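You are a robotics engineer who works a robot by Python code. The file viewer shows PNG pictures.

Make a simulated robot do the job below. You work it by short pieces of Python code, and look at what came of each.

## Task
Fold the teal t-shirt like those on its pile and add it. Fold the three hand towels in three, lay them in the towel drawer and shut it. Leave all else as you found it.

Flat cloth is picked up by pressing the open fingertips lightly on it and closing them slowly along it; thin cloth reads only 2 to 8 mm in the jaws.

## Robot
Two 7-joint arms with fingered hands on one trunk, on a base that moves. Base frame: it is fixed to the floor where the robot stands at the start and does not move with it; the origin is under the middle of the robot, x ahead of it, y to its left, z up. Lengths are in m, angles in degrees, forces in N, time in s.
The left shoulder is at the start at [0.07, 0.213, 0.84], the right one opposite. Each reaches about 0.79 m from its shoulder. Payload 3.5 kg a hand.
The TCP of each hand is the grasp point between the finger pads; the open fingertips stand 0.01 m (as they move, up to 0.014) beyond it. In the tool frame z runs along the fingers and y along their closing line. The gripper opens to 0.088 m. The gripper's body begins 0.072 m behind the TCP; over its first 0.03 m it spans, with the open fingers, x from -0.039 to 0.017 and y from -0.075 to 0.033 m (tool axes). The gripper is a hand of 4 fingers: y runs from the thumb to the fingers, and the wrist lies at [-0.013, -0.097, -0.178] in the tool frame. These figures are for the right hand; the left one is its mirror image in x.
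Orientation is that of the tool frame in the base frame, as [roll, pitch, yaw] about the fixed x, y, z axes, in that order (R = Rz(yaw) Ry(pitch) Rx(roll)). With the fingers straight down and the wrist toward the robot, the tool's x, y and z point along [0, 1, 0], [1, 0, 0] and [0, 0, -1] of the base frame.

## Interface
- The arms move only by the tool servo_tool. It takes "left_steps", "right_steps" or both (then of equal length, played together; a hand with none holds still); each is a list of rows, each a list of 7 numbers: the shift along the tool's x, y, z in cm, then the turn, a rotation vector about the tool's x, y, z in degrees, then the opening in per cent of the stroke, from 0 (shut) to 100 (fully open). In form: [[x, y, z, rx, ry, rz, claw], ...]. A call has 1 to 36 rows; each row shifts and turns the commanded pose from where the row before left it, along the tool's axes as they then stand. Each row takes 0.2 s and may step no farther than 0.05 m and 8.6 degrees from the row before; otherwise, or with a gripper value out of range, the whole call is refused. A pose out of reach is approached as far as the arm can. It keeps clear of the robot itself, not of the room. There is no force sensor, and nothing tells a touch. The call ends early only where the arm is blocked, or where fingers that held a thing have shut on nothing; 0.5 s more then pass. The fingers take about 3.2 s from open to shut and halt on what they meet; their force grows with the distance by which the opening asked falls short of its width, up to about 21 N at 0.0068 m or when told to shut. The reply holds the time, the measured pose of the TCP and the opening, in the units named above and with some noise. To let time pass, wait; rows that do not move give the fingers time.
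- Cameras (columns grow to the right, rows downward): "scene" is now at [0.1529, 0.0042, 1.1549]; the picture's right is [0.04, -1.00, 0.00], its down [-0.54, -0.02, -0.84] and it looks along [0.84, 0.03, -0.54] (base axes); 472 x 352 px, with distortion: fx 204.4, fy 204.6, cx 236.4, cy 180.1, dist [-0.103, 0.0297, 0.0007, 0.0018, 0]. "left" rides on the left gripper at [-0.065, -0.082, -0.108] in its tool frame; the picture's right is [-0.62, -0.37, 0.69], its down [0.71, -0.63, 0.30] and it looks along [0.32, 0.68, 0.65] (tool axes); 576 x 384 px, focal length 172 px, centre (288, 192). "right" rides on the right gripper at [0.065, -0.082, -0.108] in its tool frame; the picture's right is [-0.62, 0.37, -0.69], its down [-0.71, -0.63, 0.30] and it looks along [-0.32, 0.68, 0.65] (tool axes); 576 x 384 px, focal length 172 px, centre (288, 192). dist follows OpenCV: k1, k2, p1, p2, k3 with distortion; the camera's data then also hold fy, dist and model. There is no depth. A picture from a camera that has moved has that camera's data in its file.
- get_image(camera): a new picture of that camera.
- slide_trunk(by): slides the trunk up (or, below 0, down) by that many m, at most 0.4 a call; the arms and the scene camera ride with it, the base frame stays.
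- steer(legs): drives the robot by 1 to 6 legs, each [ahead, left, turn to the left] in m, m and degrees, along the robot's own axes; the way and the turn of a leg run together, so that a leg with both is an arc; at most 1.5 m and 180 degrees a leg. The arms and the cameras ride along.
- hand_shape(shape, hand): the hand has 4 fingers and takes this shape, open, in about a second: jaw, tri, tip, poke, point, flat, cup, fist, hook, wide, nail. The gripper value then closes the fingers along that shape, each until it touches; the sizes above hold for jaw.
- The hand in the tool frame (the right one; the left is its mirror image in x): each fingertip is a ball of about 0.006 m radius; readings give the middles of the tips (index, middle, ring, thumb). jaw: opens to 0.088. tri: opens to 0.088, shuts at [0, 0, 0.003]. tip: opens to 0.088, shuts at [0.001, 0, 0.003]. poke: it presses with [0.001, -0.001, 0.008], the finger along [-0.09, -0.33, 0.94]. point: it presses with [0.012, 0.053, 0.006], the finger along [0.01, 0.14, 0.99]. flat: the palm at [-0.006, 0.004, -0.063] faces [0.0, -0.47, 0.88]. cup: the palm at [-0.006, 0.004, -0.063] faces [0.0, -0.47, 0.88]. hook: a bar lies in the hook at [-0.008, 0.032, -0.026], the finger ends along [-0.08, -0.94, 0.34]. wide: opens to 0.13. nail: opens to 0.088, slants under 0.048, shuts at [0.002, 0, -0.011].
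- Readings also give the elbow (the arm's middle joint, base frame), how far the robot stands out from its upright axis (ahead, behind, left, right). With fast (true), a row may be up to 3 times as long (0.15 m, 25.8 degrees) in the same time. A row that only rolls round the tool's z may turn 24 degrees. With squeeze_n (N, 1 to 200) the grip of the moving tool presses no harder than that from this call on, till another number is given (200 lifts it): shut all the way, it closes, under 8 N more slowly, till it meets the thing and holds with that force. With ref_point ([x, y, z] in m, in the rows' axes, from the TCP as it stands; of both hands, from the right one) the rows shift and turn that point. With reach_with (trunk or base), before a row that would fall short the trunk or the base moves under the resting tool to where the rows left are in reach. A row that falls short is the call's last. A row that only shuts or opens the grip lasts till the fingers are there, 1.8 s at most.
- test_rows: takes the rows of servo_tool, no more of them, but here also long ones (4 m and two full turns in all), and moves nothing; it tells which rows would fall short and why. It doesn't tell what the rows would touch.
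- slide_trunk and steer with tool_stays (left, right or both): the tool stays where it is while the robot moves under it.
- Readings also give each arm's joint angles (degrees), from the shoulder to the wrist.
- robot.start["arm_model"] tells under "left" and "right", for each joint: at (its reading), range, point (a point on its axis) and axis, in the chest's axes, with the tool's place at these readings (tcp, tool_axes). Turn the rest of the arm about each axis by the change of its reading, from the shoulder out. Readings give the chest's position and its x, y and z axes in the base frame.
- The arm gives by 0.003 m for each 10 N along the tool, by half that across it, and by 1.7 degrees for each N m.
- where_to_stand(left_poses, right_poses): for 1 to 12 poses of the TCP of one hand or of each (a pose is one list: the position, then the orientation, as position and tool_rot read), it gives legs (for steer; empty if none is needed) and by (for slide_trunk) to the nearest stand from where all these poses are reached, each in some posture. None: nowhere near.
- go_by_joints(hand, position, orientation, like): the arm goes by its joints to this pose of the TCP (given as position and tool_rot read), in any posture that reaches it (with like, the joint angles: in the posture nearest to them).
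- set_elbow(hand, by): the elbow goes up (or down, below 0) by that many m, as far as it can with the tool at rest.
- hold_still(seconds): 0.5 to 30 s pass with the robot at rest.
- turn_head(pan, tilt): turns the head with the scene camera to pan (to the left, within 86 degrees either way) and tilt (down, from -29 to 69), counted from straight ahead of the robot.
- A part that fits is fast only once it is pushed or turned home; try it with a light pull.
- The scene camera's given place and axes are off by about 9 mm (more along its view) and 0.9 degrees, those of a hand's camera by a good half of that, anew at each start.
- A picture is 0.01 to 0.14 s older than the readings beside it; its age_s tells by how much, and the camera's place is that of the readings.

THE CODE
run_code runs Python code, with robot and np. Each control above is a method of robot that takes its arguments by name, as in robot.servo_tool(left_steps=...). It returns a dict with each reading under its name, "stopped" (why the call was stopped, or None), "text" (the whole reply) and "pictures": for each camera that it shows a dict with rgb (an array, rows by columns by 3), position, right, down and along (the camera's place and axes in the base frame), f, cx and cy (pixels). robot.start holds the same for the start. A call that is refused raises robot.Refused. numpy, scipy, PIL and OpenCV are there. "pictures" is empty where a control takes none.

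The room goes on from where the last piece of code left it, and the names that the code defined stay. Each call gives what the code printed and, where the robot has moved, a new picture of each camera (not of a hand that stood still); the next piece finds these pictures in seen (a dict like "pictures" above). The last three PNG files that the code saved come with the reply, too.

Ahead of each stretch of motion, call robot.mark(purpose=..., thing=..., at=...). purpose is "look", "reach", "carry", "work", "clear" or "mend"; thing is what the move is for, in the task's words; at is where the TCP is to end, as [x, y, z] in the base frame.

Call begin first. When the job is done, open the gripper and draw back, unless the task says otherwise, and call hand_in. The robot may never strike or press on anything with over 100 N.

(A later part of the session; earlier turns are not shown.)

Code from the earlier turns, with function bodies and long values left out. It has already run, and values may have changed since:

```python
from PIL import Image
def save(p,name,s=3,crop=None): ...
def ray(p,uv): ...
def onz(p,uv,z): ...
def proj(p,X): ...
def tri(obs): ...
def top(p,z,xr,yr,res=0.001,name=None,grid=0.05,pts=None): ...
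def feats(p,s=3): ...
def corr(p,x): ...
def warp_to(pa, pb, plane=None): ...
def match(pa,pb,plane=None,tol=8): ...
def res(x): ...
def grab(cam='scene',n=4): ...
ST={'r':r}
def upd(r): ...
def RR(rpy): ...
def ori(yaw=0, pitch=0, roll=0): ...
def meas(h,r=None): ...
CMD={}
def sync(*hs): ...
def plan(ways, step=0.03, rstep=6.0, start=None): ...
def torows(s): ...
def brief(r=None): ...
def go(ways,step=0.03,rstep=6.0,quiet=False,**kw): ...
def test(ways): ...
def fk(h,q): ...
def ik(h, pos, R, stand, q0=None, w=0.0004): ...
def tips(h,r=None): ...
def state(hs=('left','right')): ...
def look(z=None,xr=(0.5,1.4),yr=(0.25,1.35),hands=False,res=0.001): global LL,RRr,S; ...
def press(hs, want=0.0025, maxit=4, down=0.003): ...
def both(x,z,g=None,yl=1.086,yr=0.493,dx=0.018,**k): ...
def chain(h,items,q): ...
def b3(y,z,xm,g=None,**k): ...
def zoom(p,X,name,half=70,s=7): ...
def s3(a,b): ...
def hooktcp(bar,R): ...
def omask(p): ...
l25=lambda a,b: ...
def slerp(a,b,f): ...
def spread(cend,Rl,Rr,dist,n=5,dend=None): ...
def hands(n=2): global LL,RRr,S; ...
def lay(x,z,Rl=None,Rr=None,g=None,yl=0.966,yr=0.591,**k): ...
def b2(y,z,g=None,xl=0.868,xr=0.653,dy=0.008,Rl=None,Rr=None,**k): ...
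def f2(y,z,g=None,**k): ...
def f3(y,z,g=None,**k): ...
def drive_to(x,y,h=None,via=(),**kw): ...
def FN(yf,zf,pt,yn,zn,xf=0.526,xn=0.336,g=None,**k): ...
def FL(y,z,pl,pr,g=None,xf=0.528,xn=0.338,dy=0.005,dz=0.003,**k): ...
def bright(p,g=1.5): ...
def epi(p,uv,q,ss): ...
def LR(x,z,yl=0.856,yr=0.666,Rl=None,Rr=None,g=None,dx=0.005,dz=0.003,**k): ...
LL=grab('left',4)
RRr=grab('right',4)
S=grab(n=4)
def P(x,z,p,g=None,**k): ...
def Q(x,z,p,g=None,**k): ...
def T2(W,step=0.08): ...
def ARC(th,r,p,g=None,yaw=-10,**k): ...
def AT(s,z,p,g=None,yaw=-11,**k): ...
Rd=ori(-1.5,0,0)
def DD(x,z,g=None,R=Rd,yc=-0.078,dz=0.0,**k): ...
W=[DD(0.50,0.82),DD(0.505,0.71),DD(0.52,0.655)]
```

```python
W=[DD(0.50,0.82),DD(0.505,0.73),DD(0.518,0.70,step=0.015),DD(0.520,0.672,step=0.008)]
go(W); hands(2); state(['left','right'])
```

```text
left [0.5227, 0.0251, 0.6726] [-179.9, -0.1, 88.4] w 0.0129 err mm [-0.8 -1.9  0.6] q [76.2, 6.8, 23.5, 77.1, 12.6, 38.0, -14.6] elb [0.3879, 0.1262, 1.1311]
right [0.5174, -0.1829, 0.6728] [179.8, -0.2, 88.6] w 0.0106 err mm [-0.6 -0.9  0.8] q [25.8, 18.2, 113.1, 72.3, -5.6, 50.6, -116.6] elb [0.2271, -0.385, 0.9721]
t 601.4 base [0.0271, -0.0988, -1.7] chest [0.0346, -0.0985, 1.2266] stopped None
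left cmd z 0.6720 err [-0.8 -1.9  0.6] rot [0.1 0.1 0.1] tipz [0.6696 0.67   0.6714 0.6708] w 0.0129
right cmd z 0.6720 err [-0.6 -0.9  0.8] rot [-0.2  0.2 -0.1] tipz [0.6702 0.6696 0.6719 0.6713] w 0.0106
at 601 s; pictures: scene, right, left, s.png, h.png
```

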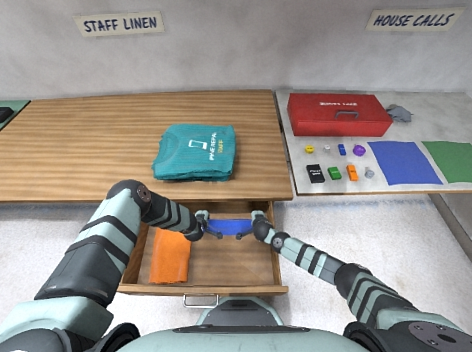

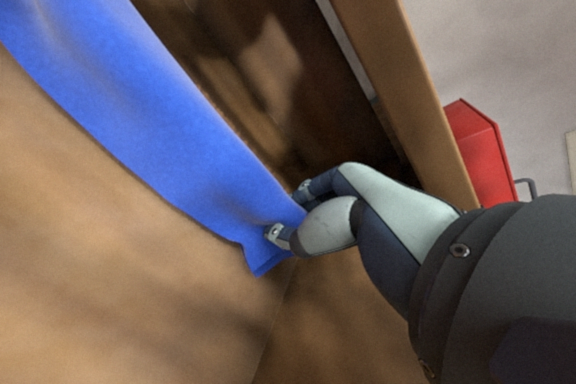

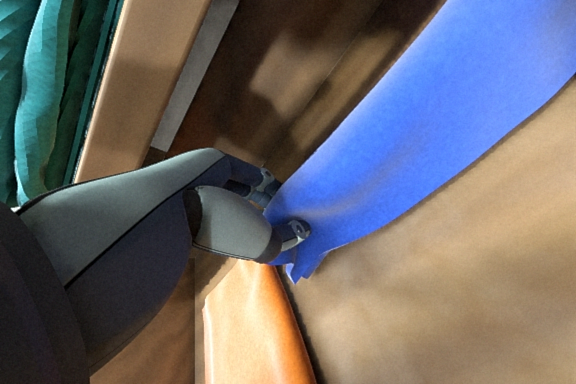

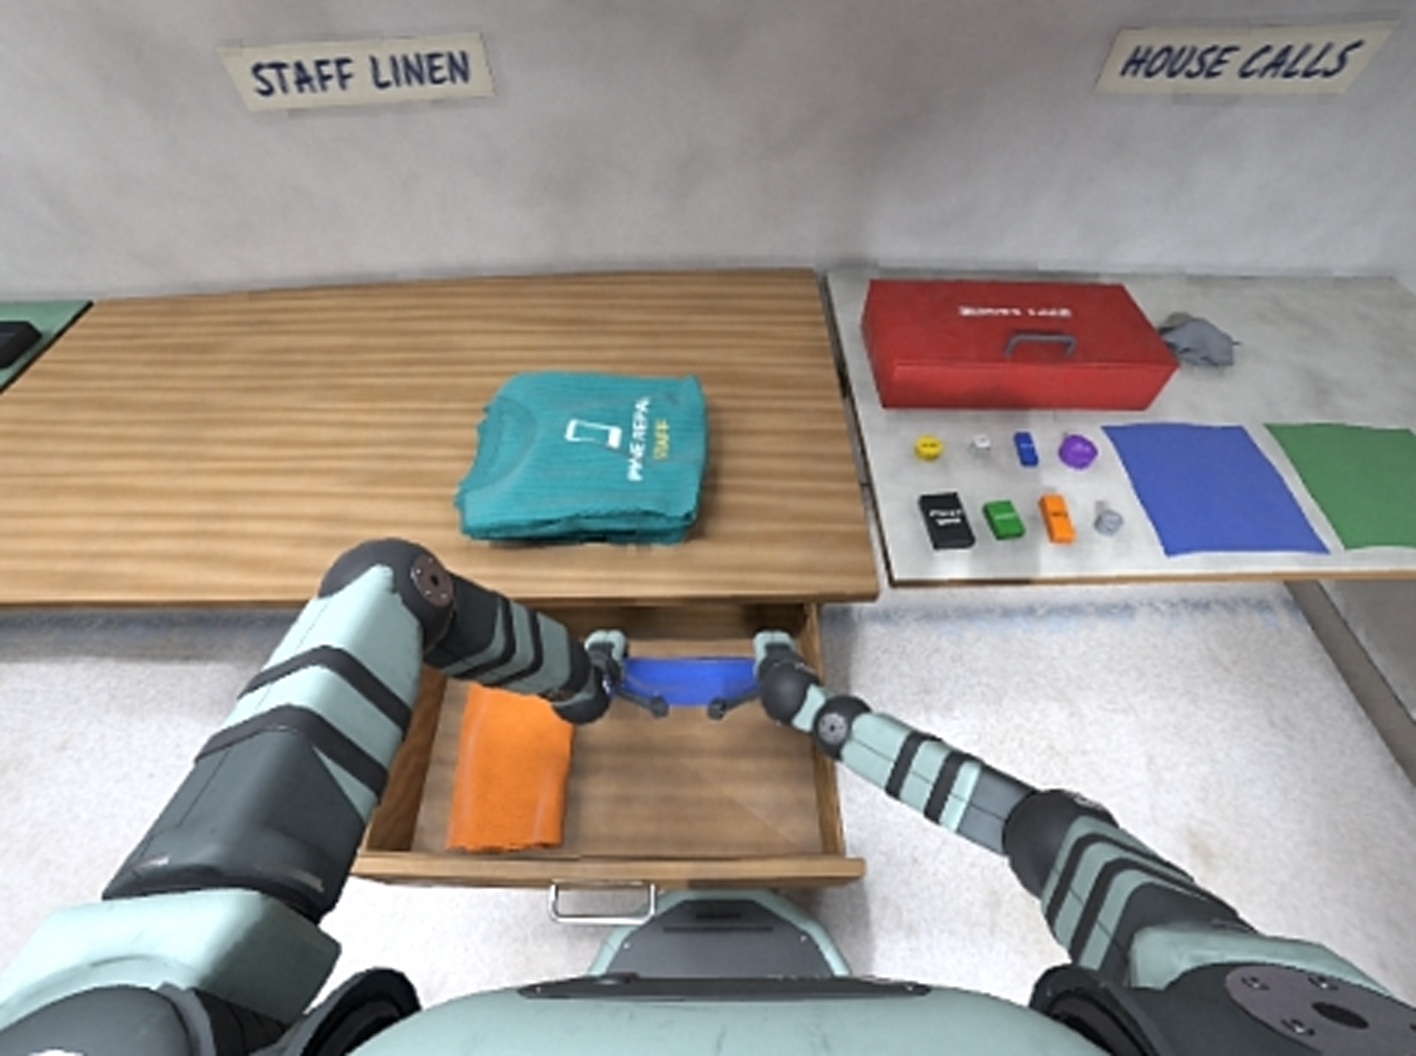

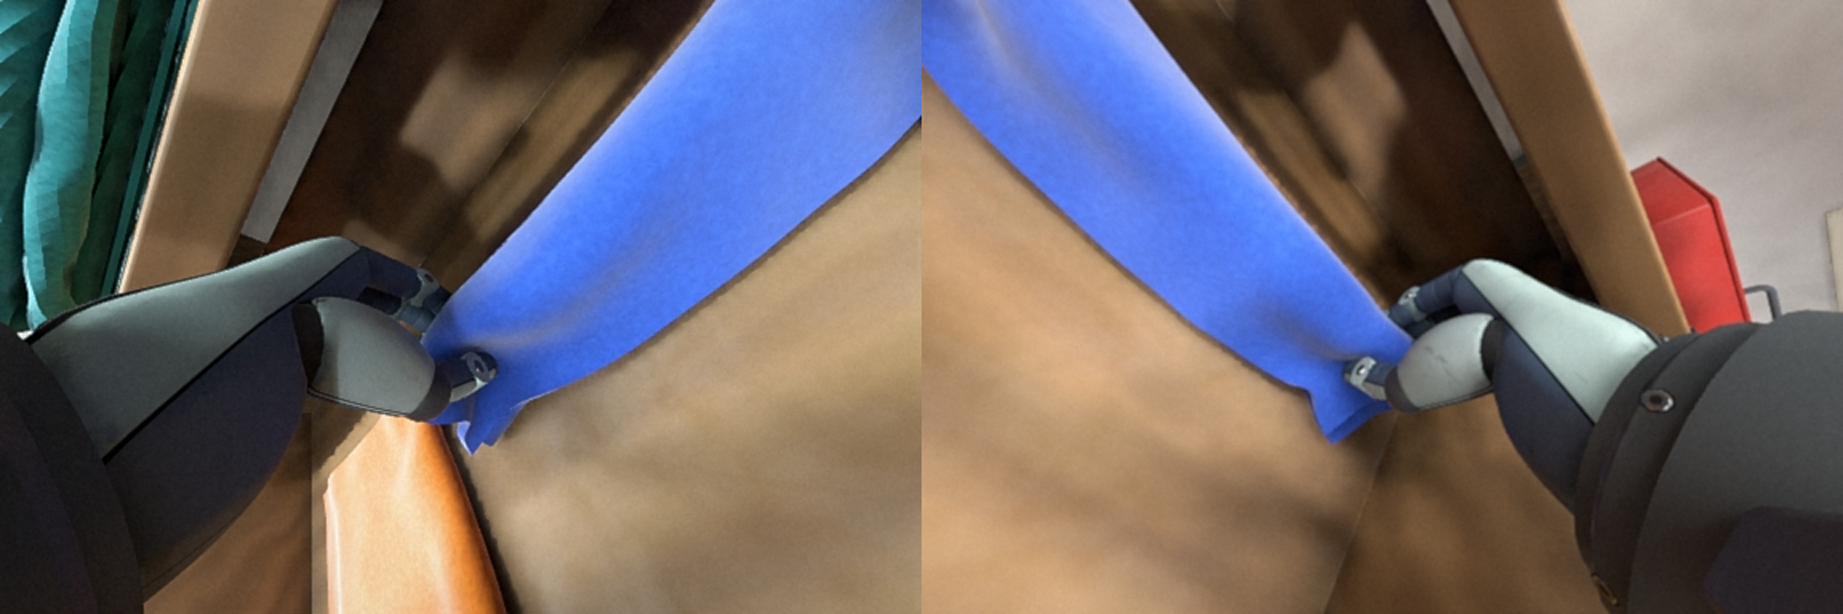

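```python
go([DD(0.519,0.6495,dz=0.0015,step=0.005)],quiet=True); state(['left','right'])
el=meas('left')[0][2]-CMD['left'][0][2]; er=meas('right')[0][2]-CMD['right'][0][2]
w={}
if el<0.0016: w['left']=(CMD['left'][0]-[0,0,0.0025],)
if er<0.002: w['right']=(CMD['right'][0]-[0,0,0.0025],)
if w: go([w],quiet=True); state(['left','right'])
go([dict(left=(CMD['left'][0]-[0,0,0.001],None,96),right=(CMD['right'][0]-[0,0,0.001],None,96),n=16),dict(left=(None,None,96),right=(None,None,96),n=1)],quiet=True)
state(['left','right']); hands(2)
```

```text
left cmd z 0.6495 err [ 0.5 -2.3  5.9] rot [-0.4 -0.1 -0. ] tipz [0.6525 0.6529 0.6541 0.6535] w 0.012
right cmd z 0.6510 err [1.3 1.3 8.2] rot [-0.8  0.5 -0.1] tipz [0.6567 0.6572 0.6584 0.6573] w 0.0109
left cmd z 0.6485 err [ 3.2 -0.5  3.8] rot [-1.   0.2 -0.1] tipz [0.6491 0.6499 0.6532 0.6482] w 0.0804
right cmd z 0.6500 err [-0.4 -1.2  1.4] rot [0.3 0.2 0.1] tipz [0.6481 0.648  0.651  0.6506] w 0.0767
at 613 s; pictures: scene, right, left, s.png, h.png
```

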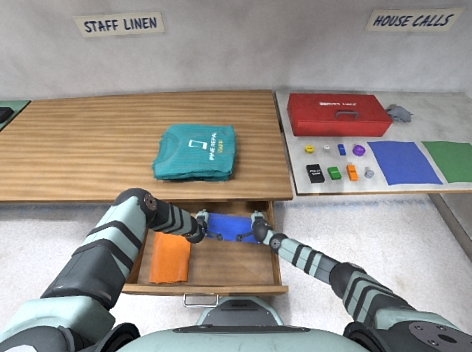

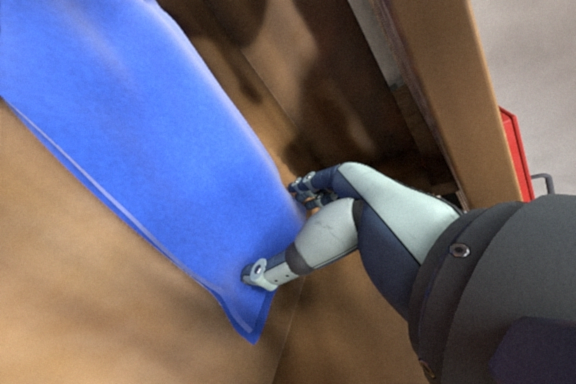

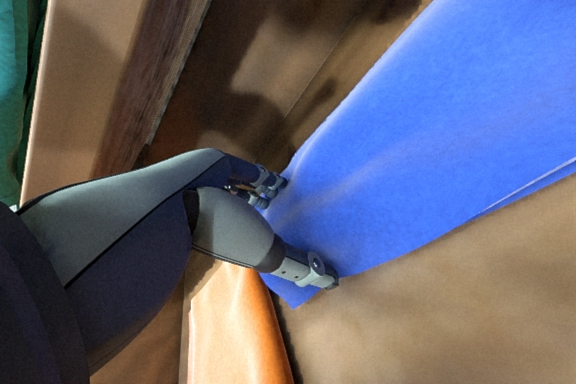

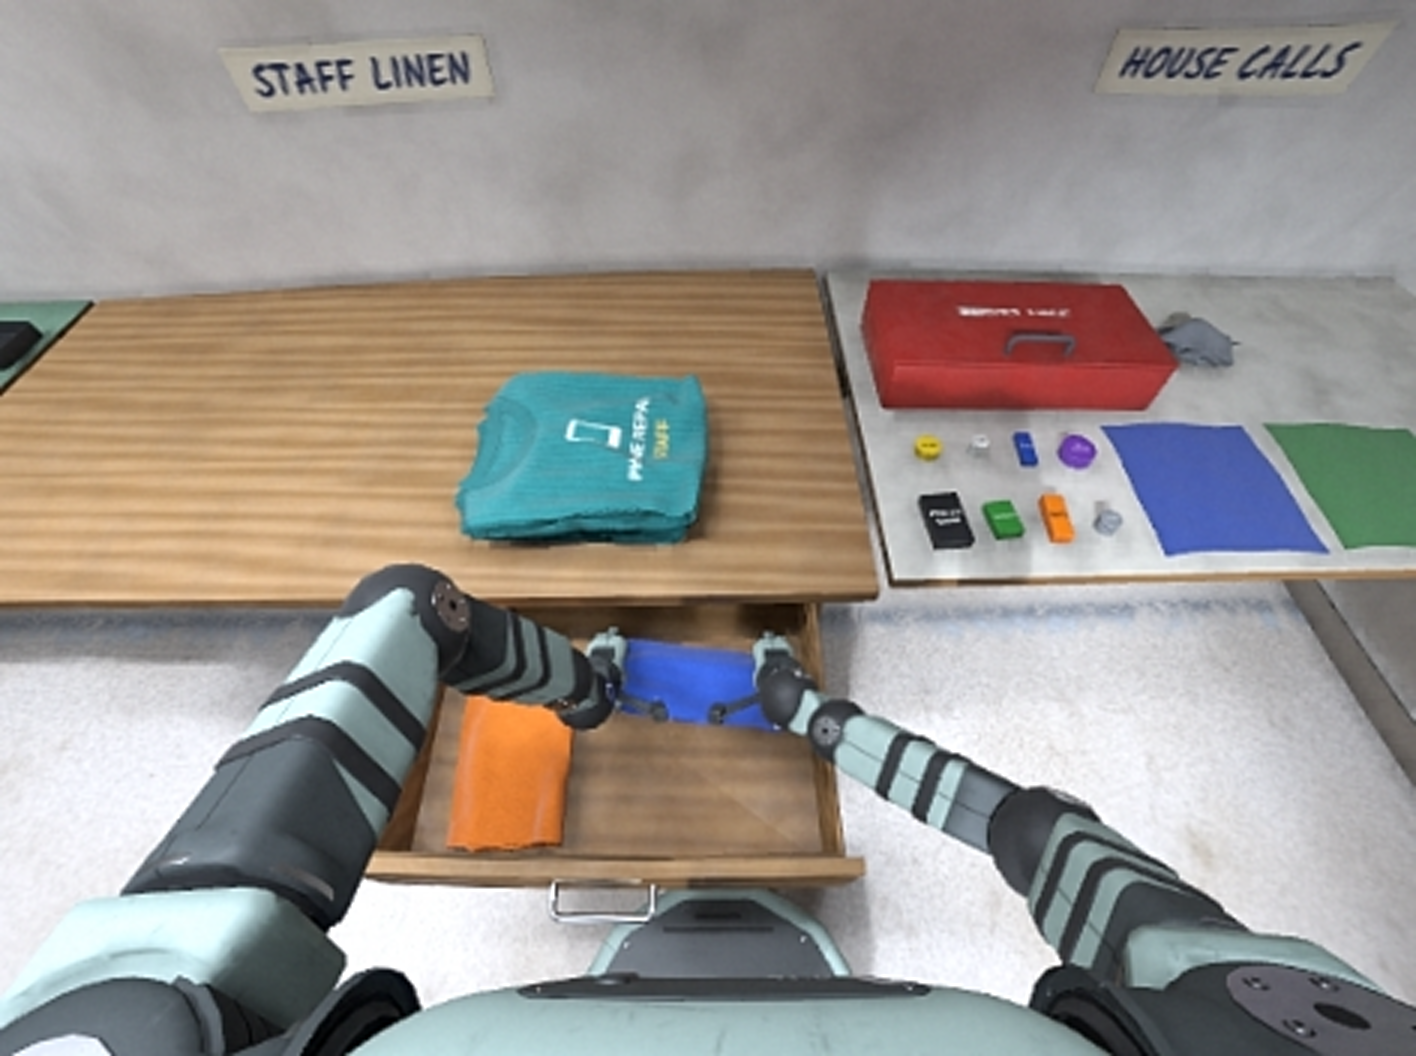

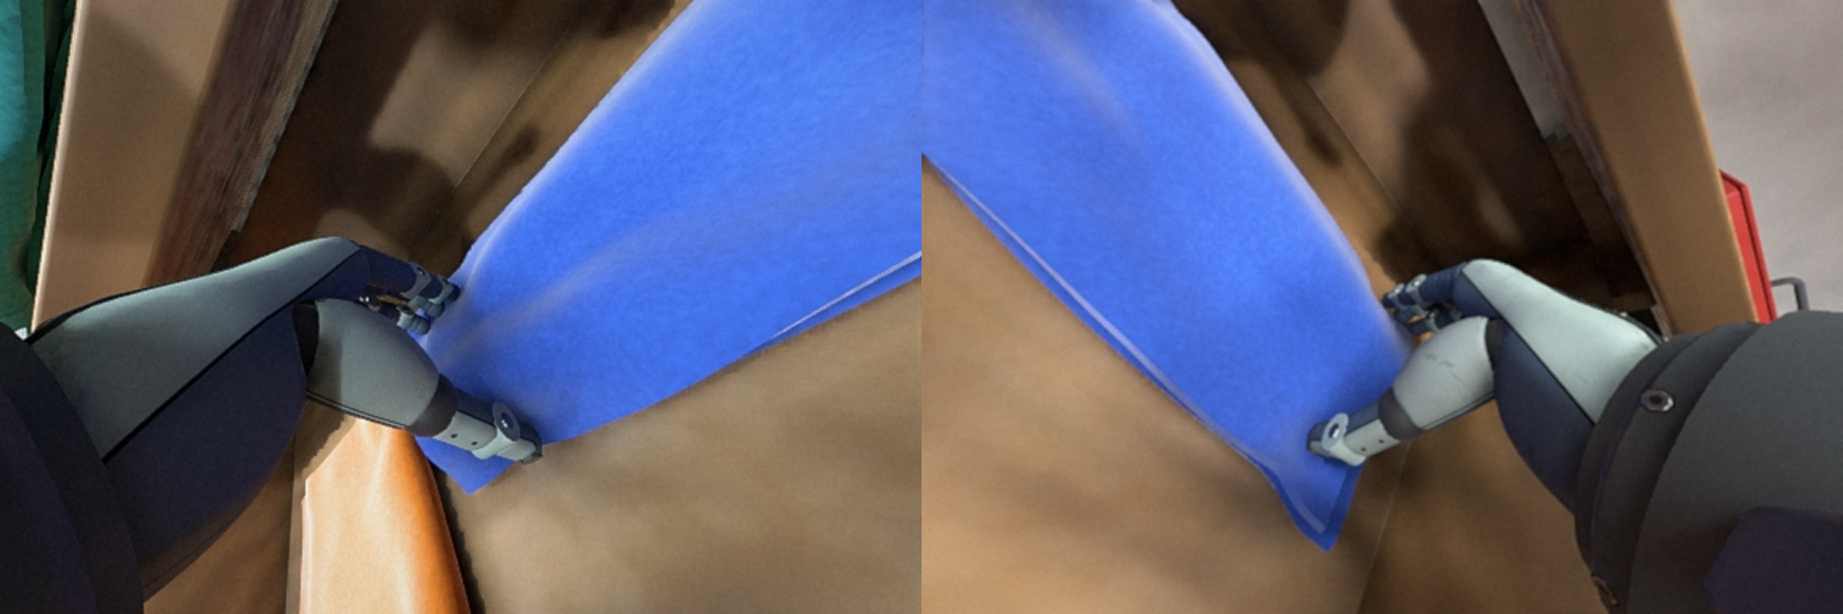

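```python
robot.mark(purpose='clear',thing='blue hand towel',at=[0.47,-0.18,0.75])
go([DD(0.518,0.678,96,step=0.012),DD(0.50,0.71,80,step=0.02),DD(0.47,0.75,60,step=0.025)]); hands(3)
Image.fromarray(np.hstack([top(LL,0.645,(0.38,0.68),(-0.27,0.13),res=0.0005),top(RRr,0.645,(0.38,0.68),(-0.27,0.13),res=0.0005)])).save('a.png')
```

```text
left [0.4738, 0.026, 0.7501] [-179.9, -0.1, 88.5] w 0.0518 err mm [ 0.3 -1.   0.1] q [89.3, 12.0, 26.9, 103.9, 22.7, 50.1, -8.0] elb [0.3999, 0.1511, 1.1969]
right [0.4682, -0.1834, 0.7491] [180.0, -0.2, 88.4] w 0.0529 err mm [ 0.2 -1.4 -0.9] q [22.5, 28.4, 113.0, 100.0, -7.8, 68.0, -117.5] elb [0.2049, -0.434, 0.9799]
t 615.3 base [0.0271, -0.0988, -1.7] chest [0.0346, -0.0986, 1.2265] stopped None
at 615 s; pictures: scene, right, left, s.png, h.png, a.png
```

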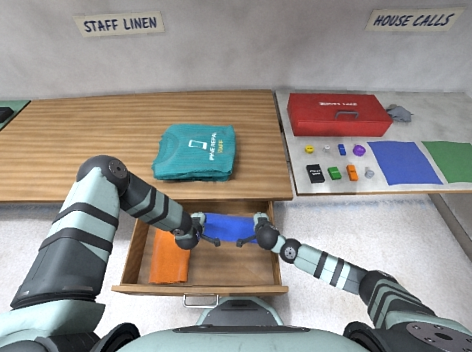

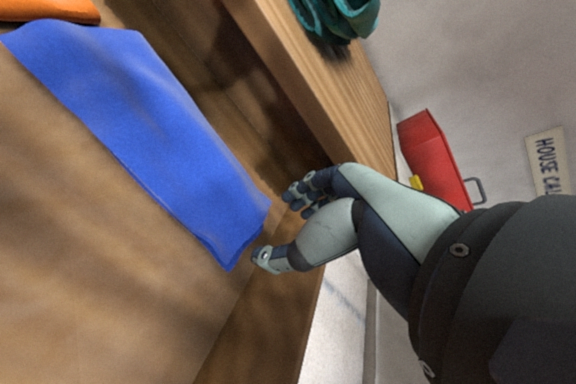

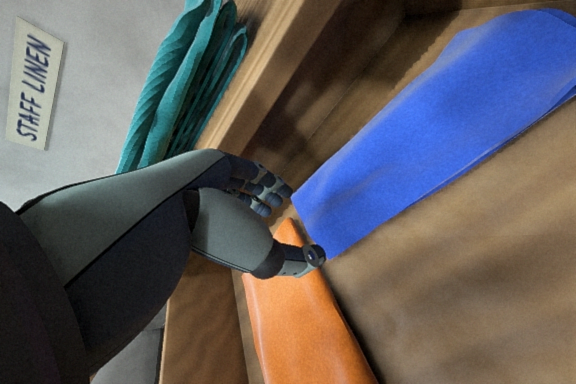

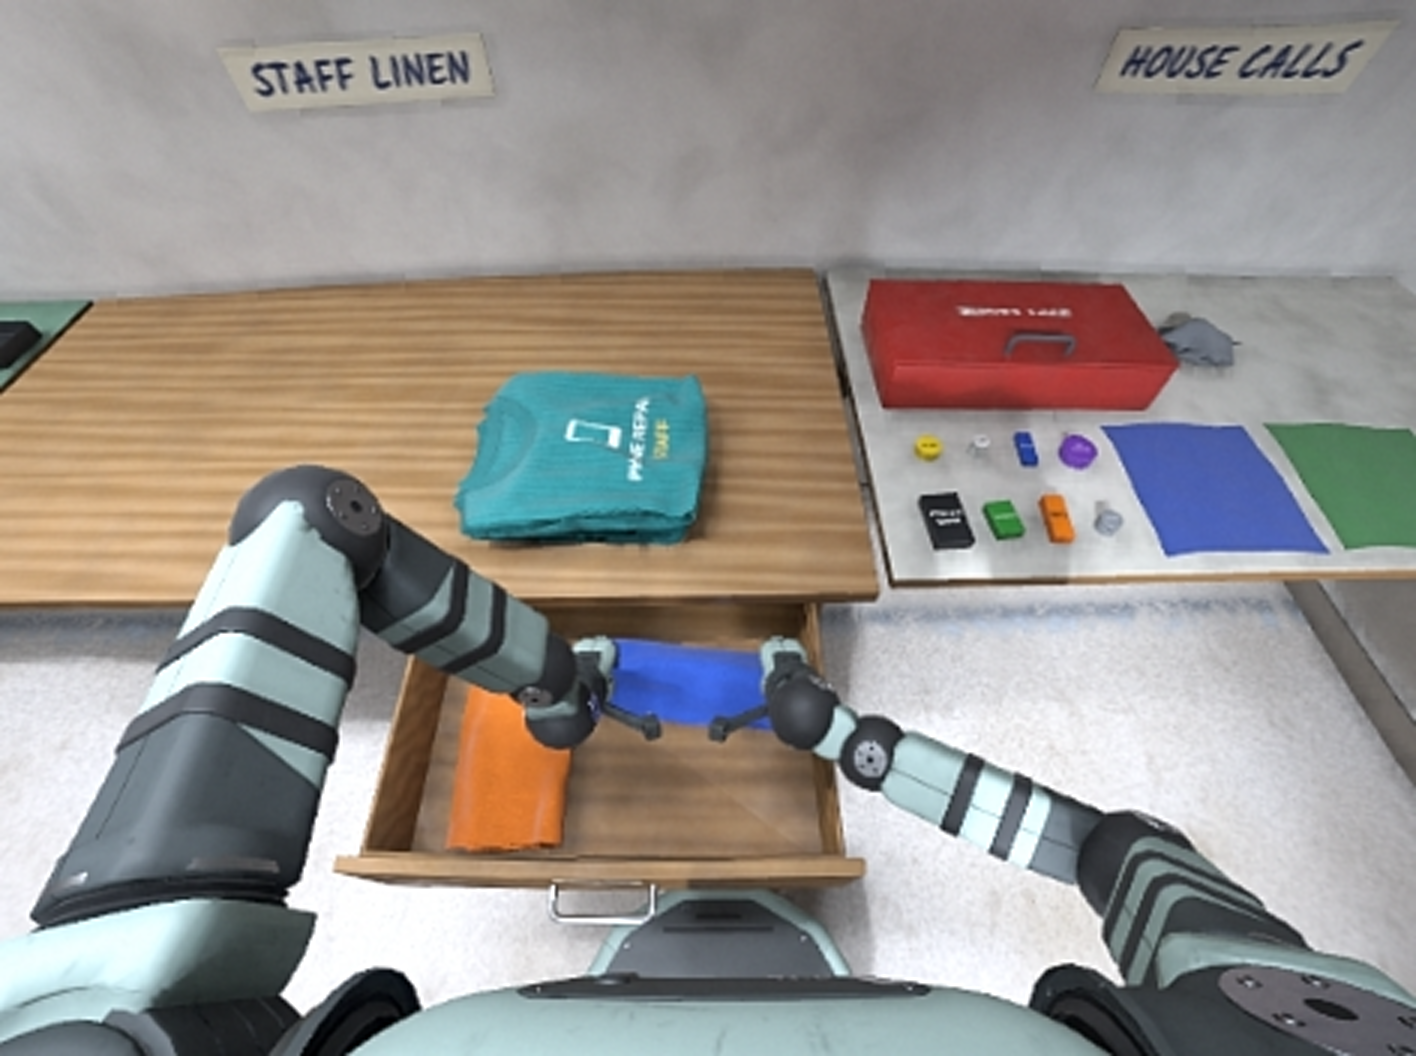

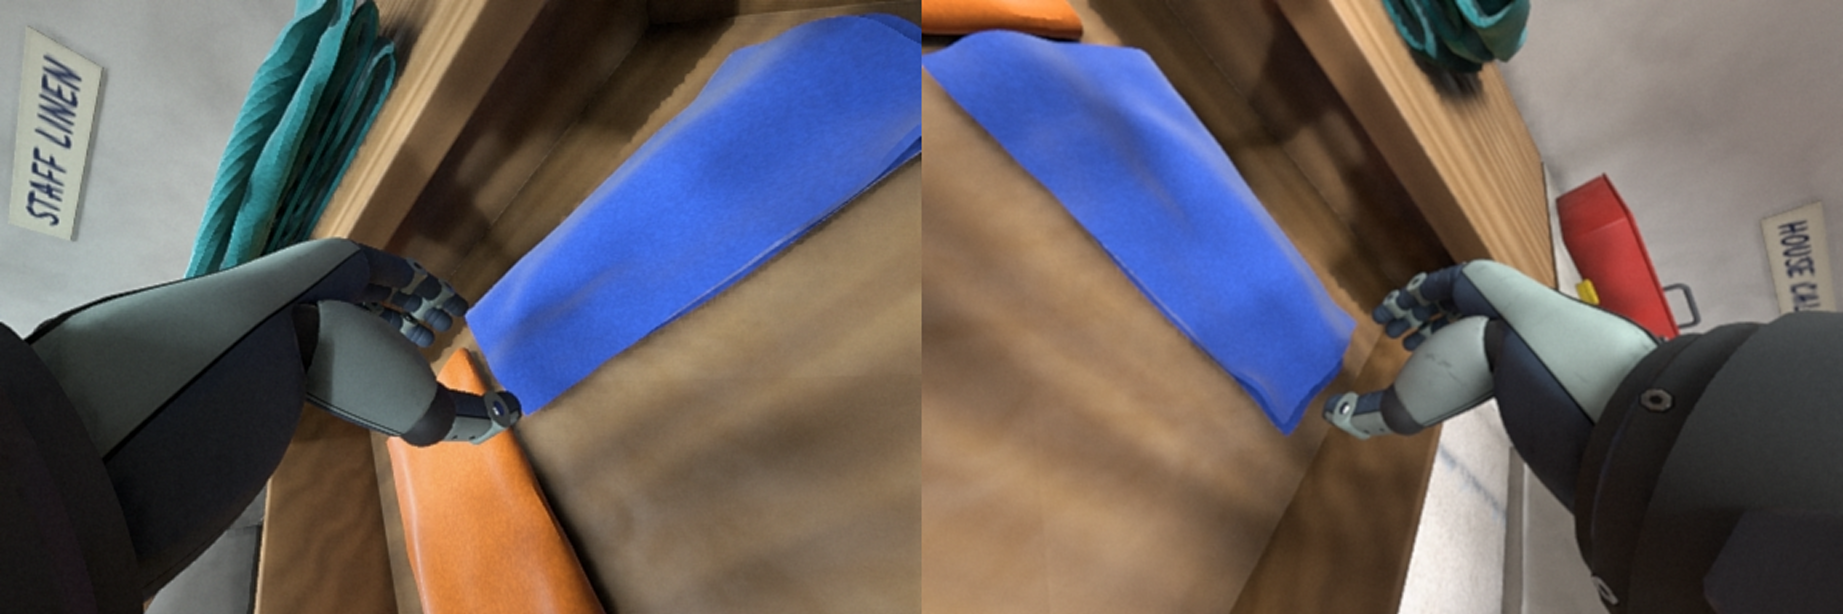

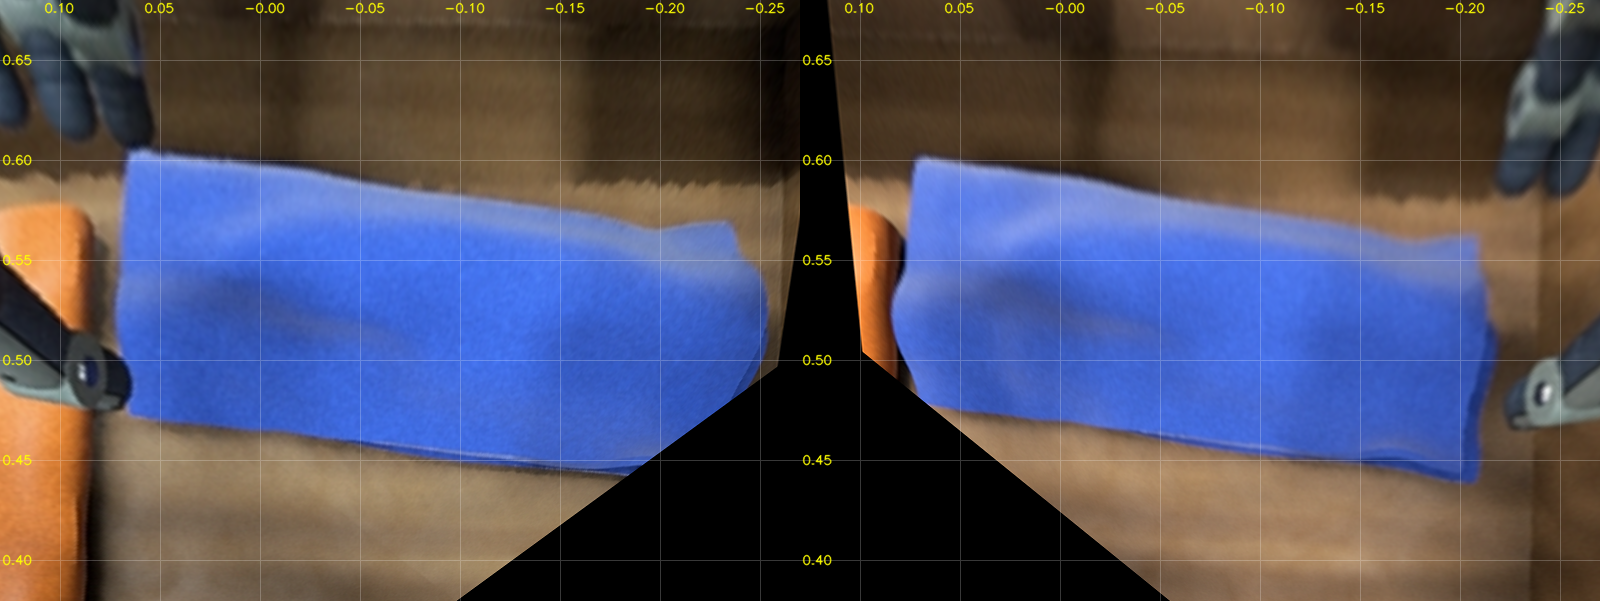

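```python
robot.mark(purpose='work',thing='blue hand towel',at=[0.503,-0.17,0.653])
Rp=ori(-7,0,0)
go([dict(left=([0.51,0.02,0.70],Rp,25),right=([0.495,-0.168,0.70],Rp,25),n=5),dict(left=([0.529,0.018,0.675],None,20),right=([0.506,-0.166,0.675],None,20),step=0.015),dict(left=([0.529,0.018,0.651],),right=([0.506,-0.166,0.6535],),step=0.006)],quiet=True)
state(['left','right']); hands(2)
Image.fromarray(np.hstack([top(LL,0.645,(0.38,0.68),(-0.27,0.13),res=0.0005),top(RRr,0.645,(0.38,0.68),(-0.27,0.13),res=0.0005)])).save('a.png')
```

```text
left cmd z 0.6510 err [ 1.2 -1.7  3.2] rot [-0.4  0.2  0. ] tipz [0.6509 0.6511 0.6538 0.6522] w 0.0196
right cmd z 0.6535 err [ 0.9 -1.1  2.9] rot [-0.4  0.2  0. ] tipz [0.6546 0.6543 0.6563 0.6553] w 0.0168
at 618 s; pictures: scene, right, left, s.png, h.png, a.png
```

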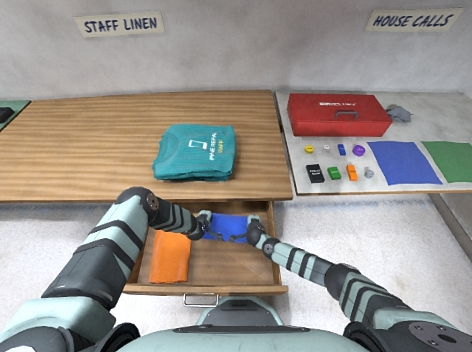

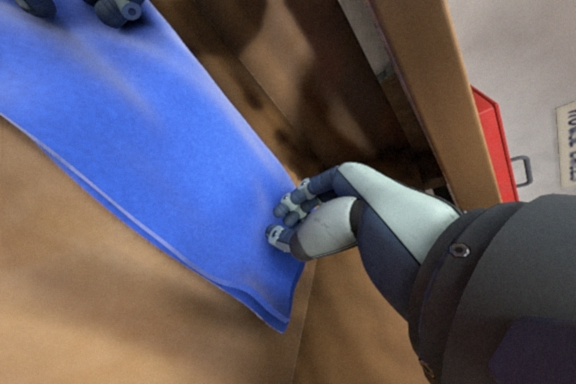

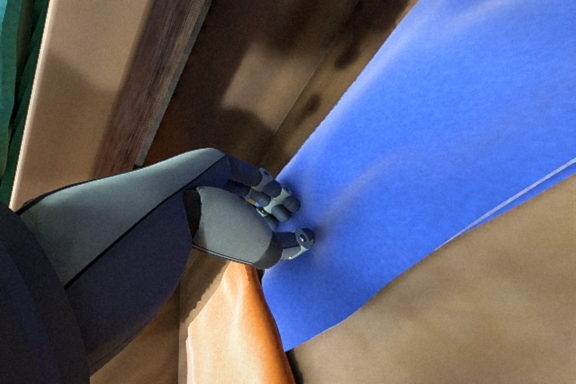

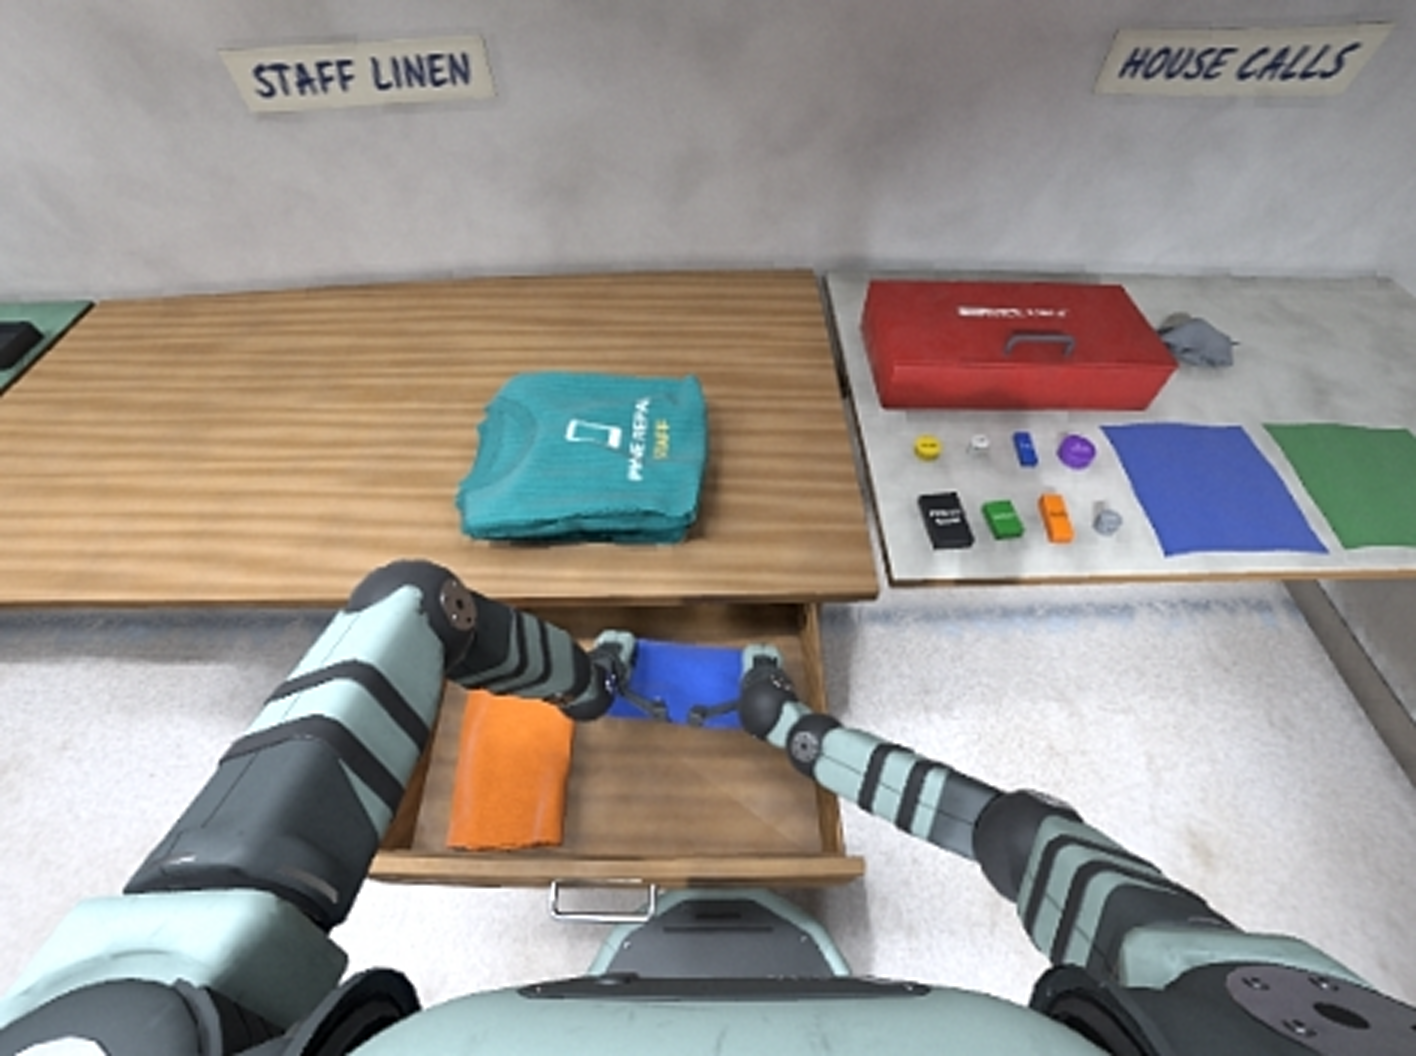

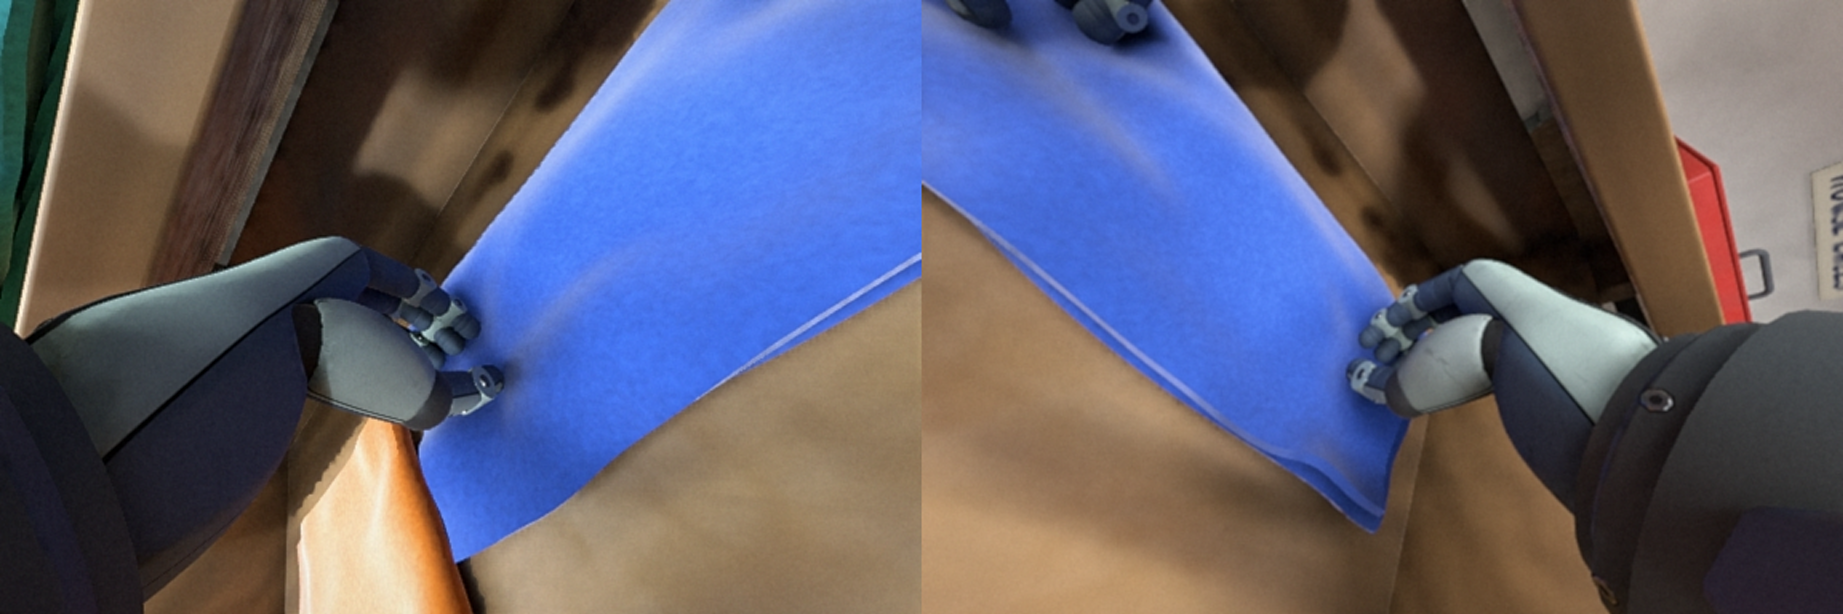

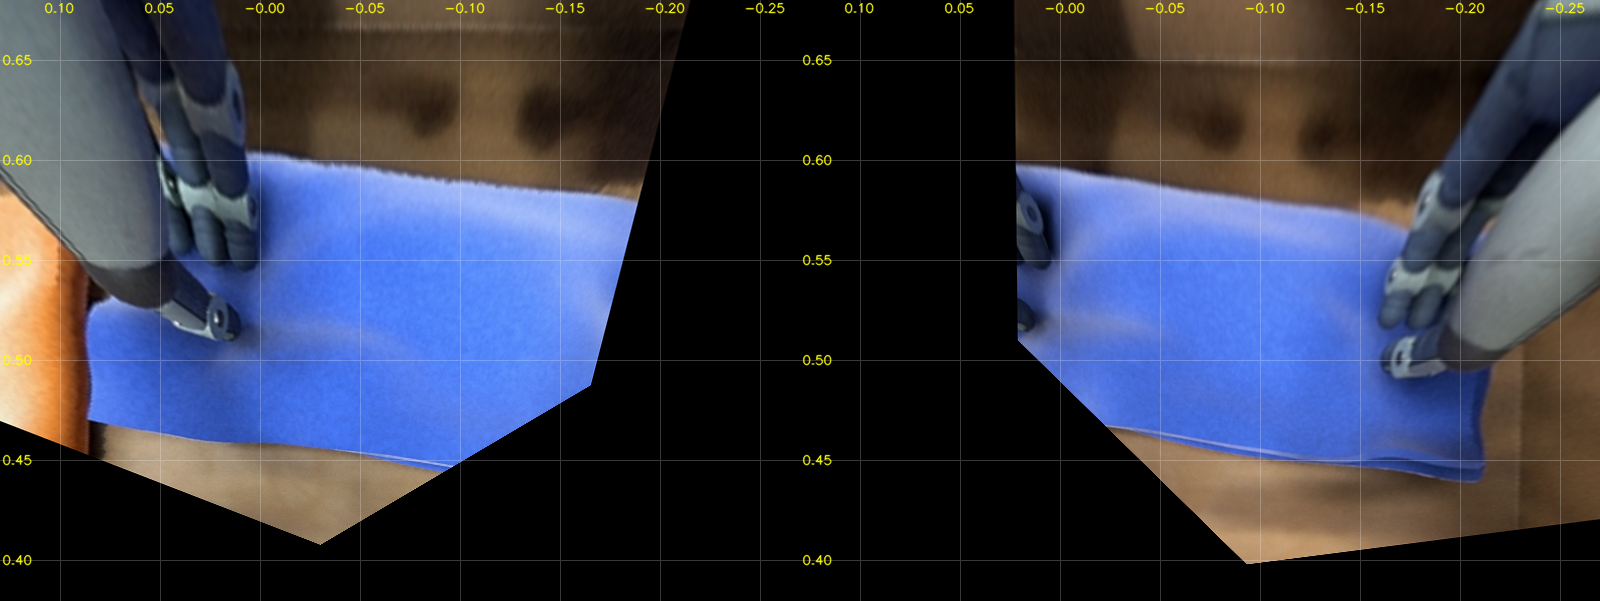

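```python
Rq=ori(-2,0,0)
go([dict(left=([0.531,0.016,0.6515],Rq),right=([0.527,-0.169,0.6538],Rq),step=0.005)],quiet=True); state(['left','right'])
robot.mark(purpose='clear',thing='blue hand towel',at=[0.45,-0.2,0.80])
go([dict(left=([0.528,0.016,0.68],),right=([0.524,-0.169,0.68],),step=0.012),dict(left=([0.48,0.03,0.74],None,30),right=([0.476,-0.18,0.74],None,30)),dict(left=([0.45,0.05,0.80],ori(0,8,0),40),right=([0.446,-0.19,0.80],ori(0,8,0),40))])
hands(3)
Image.fromarray(np.hstack([top(LL,0.645,(0.38,0.68),(-0.27,0.13),res=0.0005),top(RRr,0.645,(0.38,0.68),(-0.27,0.13),res=0.0005)])).save('a.png')
```

```text
left cmd z 0.6515 err [ 1.1 -1.   2.3] rot [-0.5  0.2  0. ] tipz [0.6509 0.6514 0.6528 0.6518] w 0.0146
right cmd z 0.6538 err [-1.2 -0.2  2.8] rot [-0.2  0.4 -0.1] tipz [0.6536 0.6549 0.6563 0.6529] w 0.0112
left [0.4502, 0.0496, 0.7996] [172.2, 0.0, 89.7] w 0.0336 err mm [ 0.2 -0.4 -0.4] q [93.7, 18.3, 26.8, 119.2, 26.0, 67.0, -5.8] elb [0.3949, 0.1831, 1.2189]
right [0.4454, -0.1913, 0.7988] [172.1, 0.0, 89.9] w 0.0353 err mm [-0.6 -1.3 -1.2] q [42.0, 36.5, 80.3, 113.8, -34.9, 74.2, -117.4] elb [0.2549, -0.4709, 1.034]
t 622.8 base [0.0271, -0.0988, -1.7] chest [0.0343, -0.0987, 1.2262] stopped None
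at 623 s; pictures: scene, right, left, s.png, h.png, a.png
```

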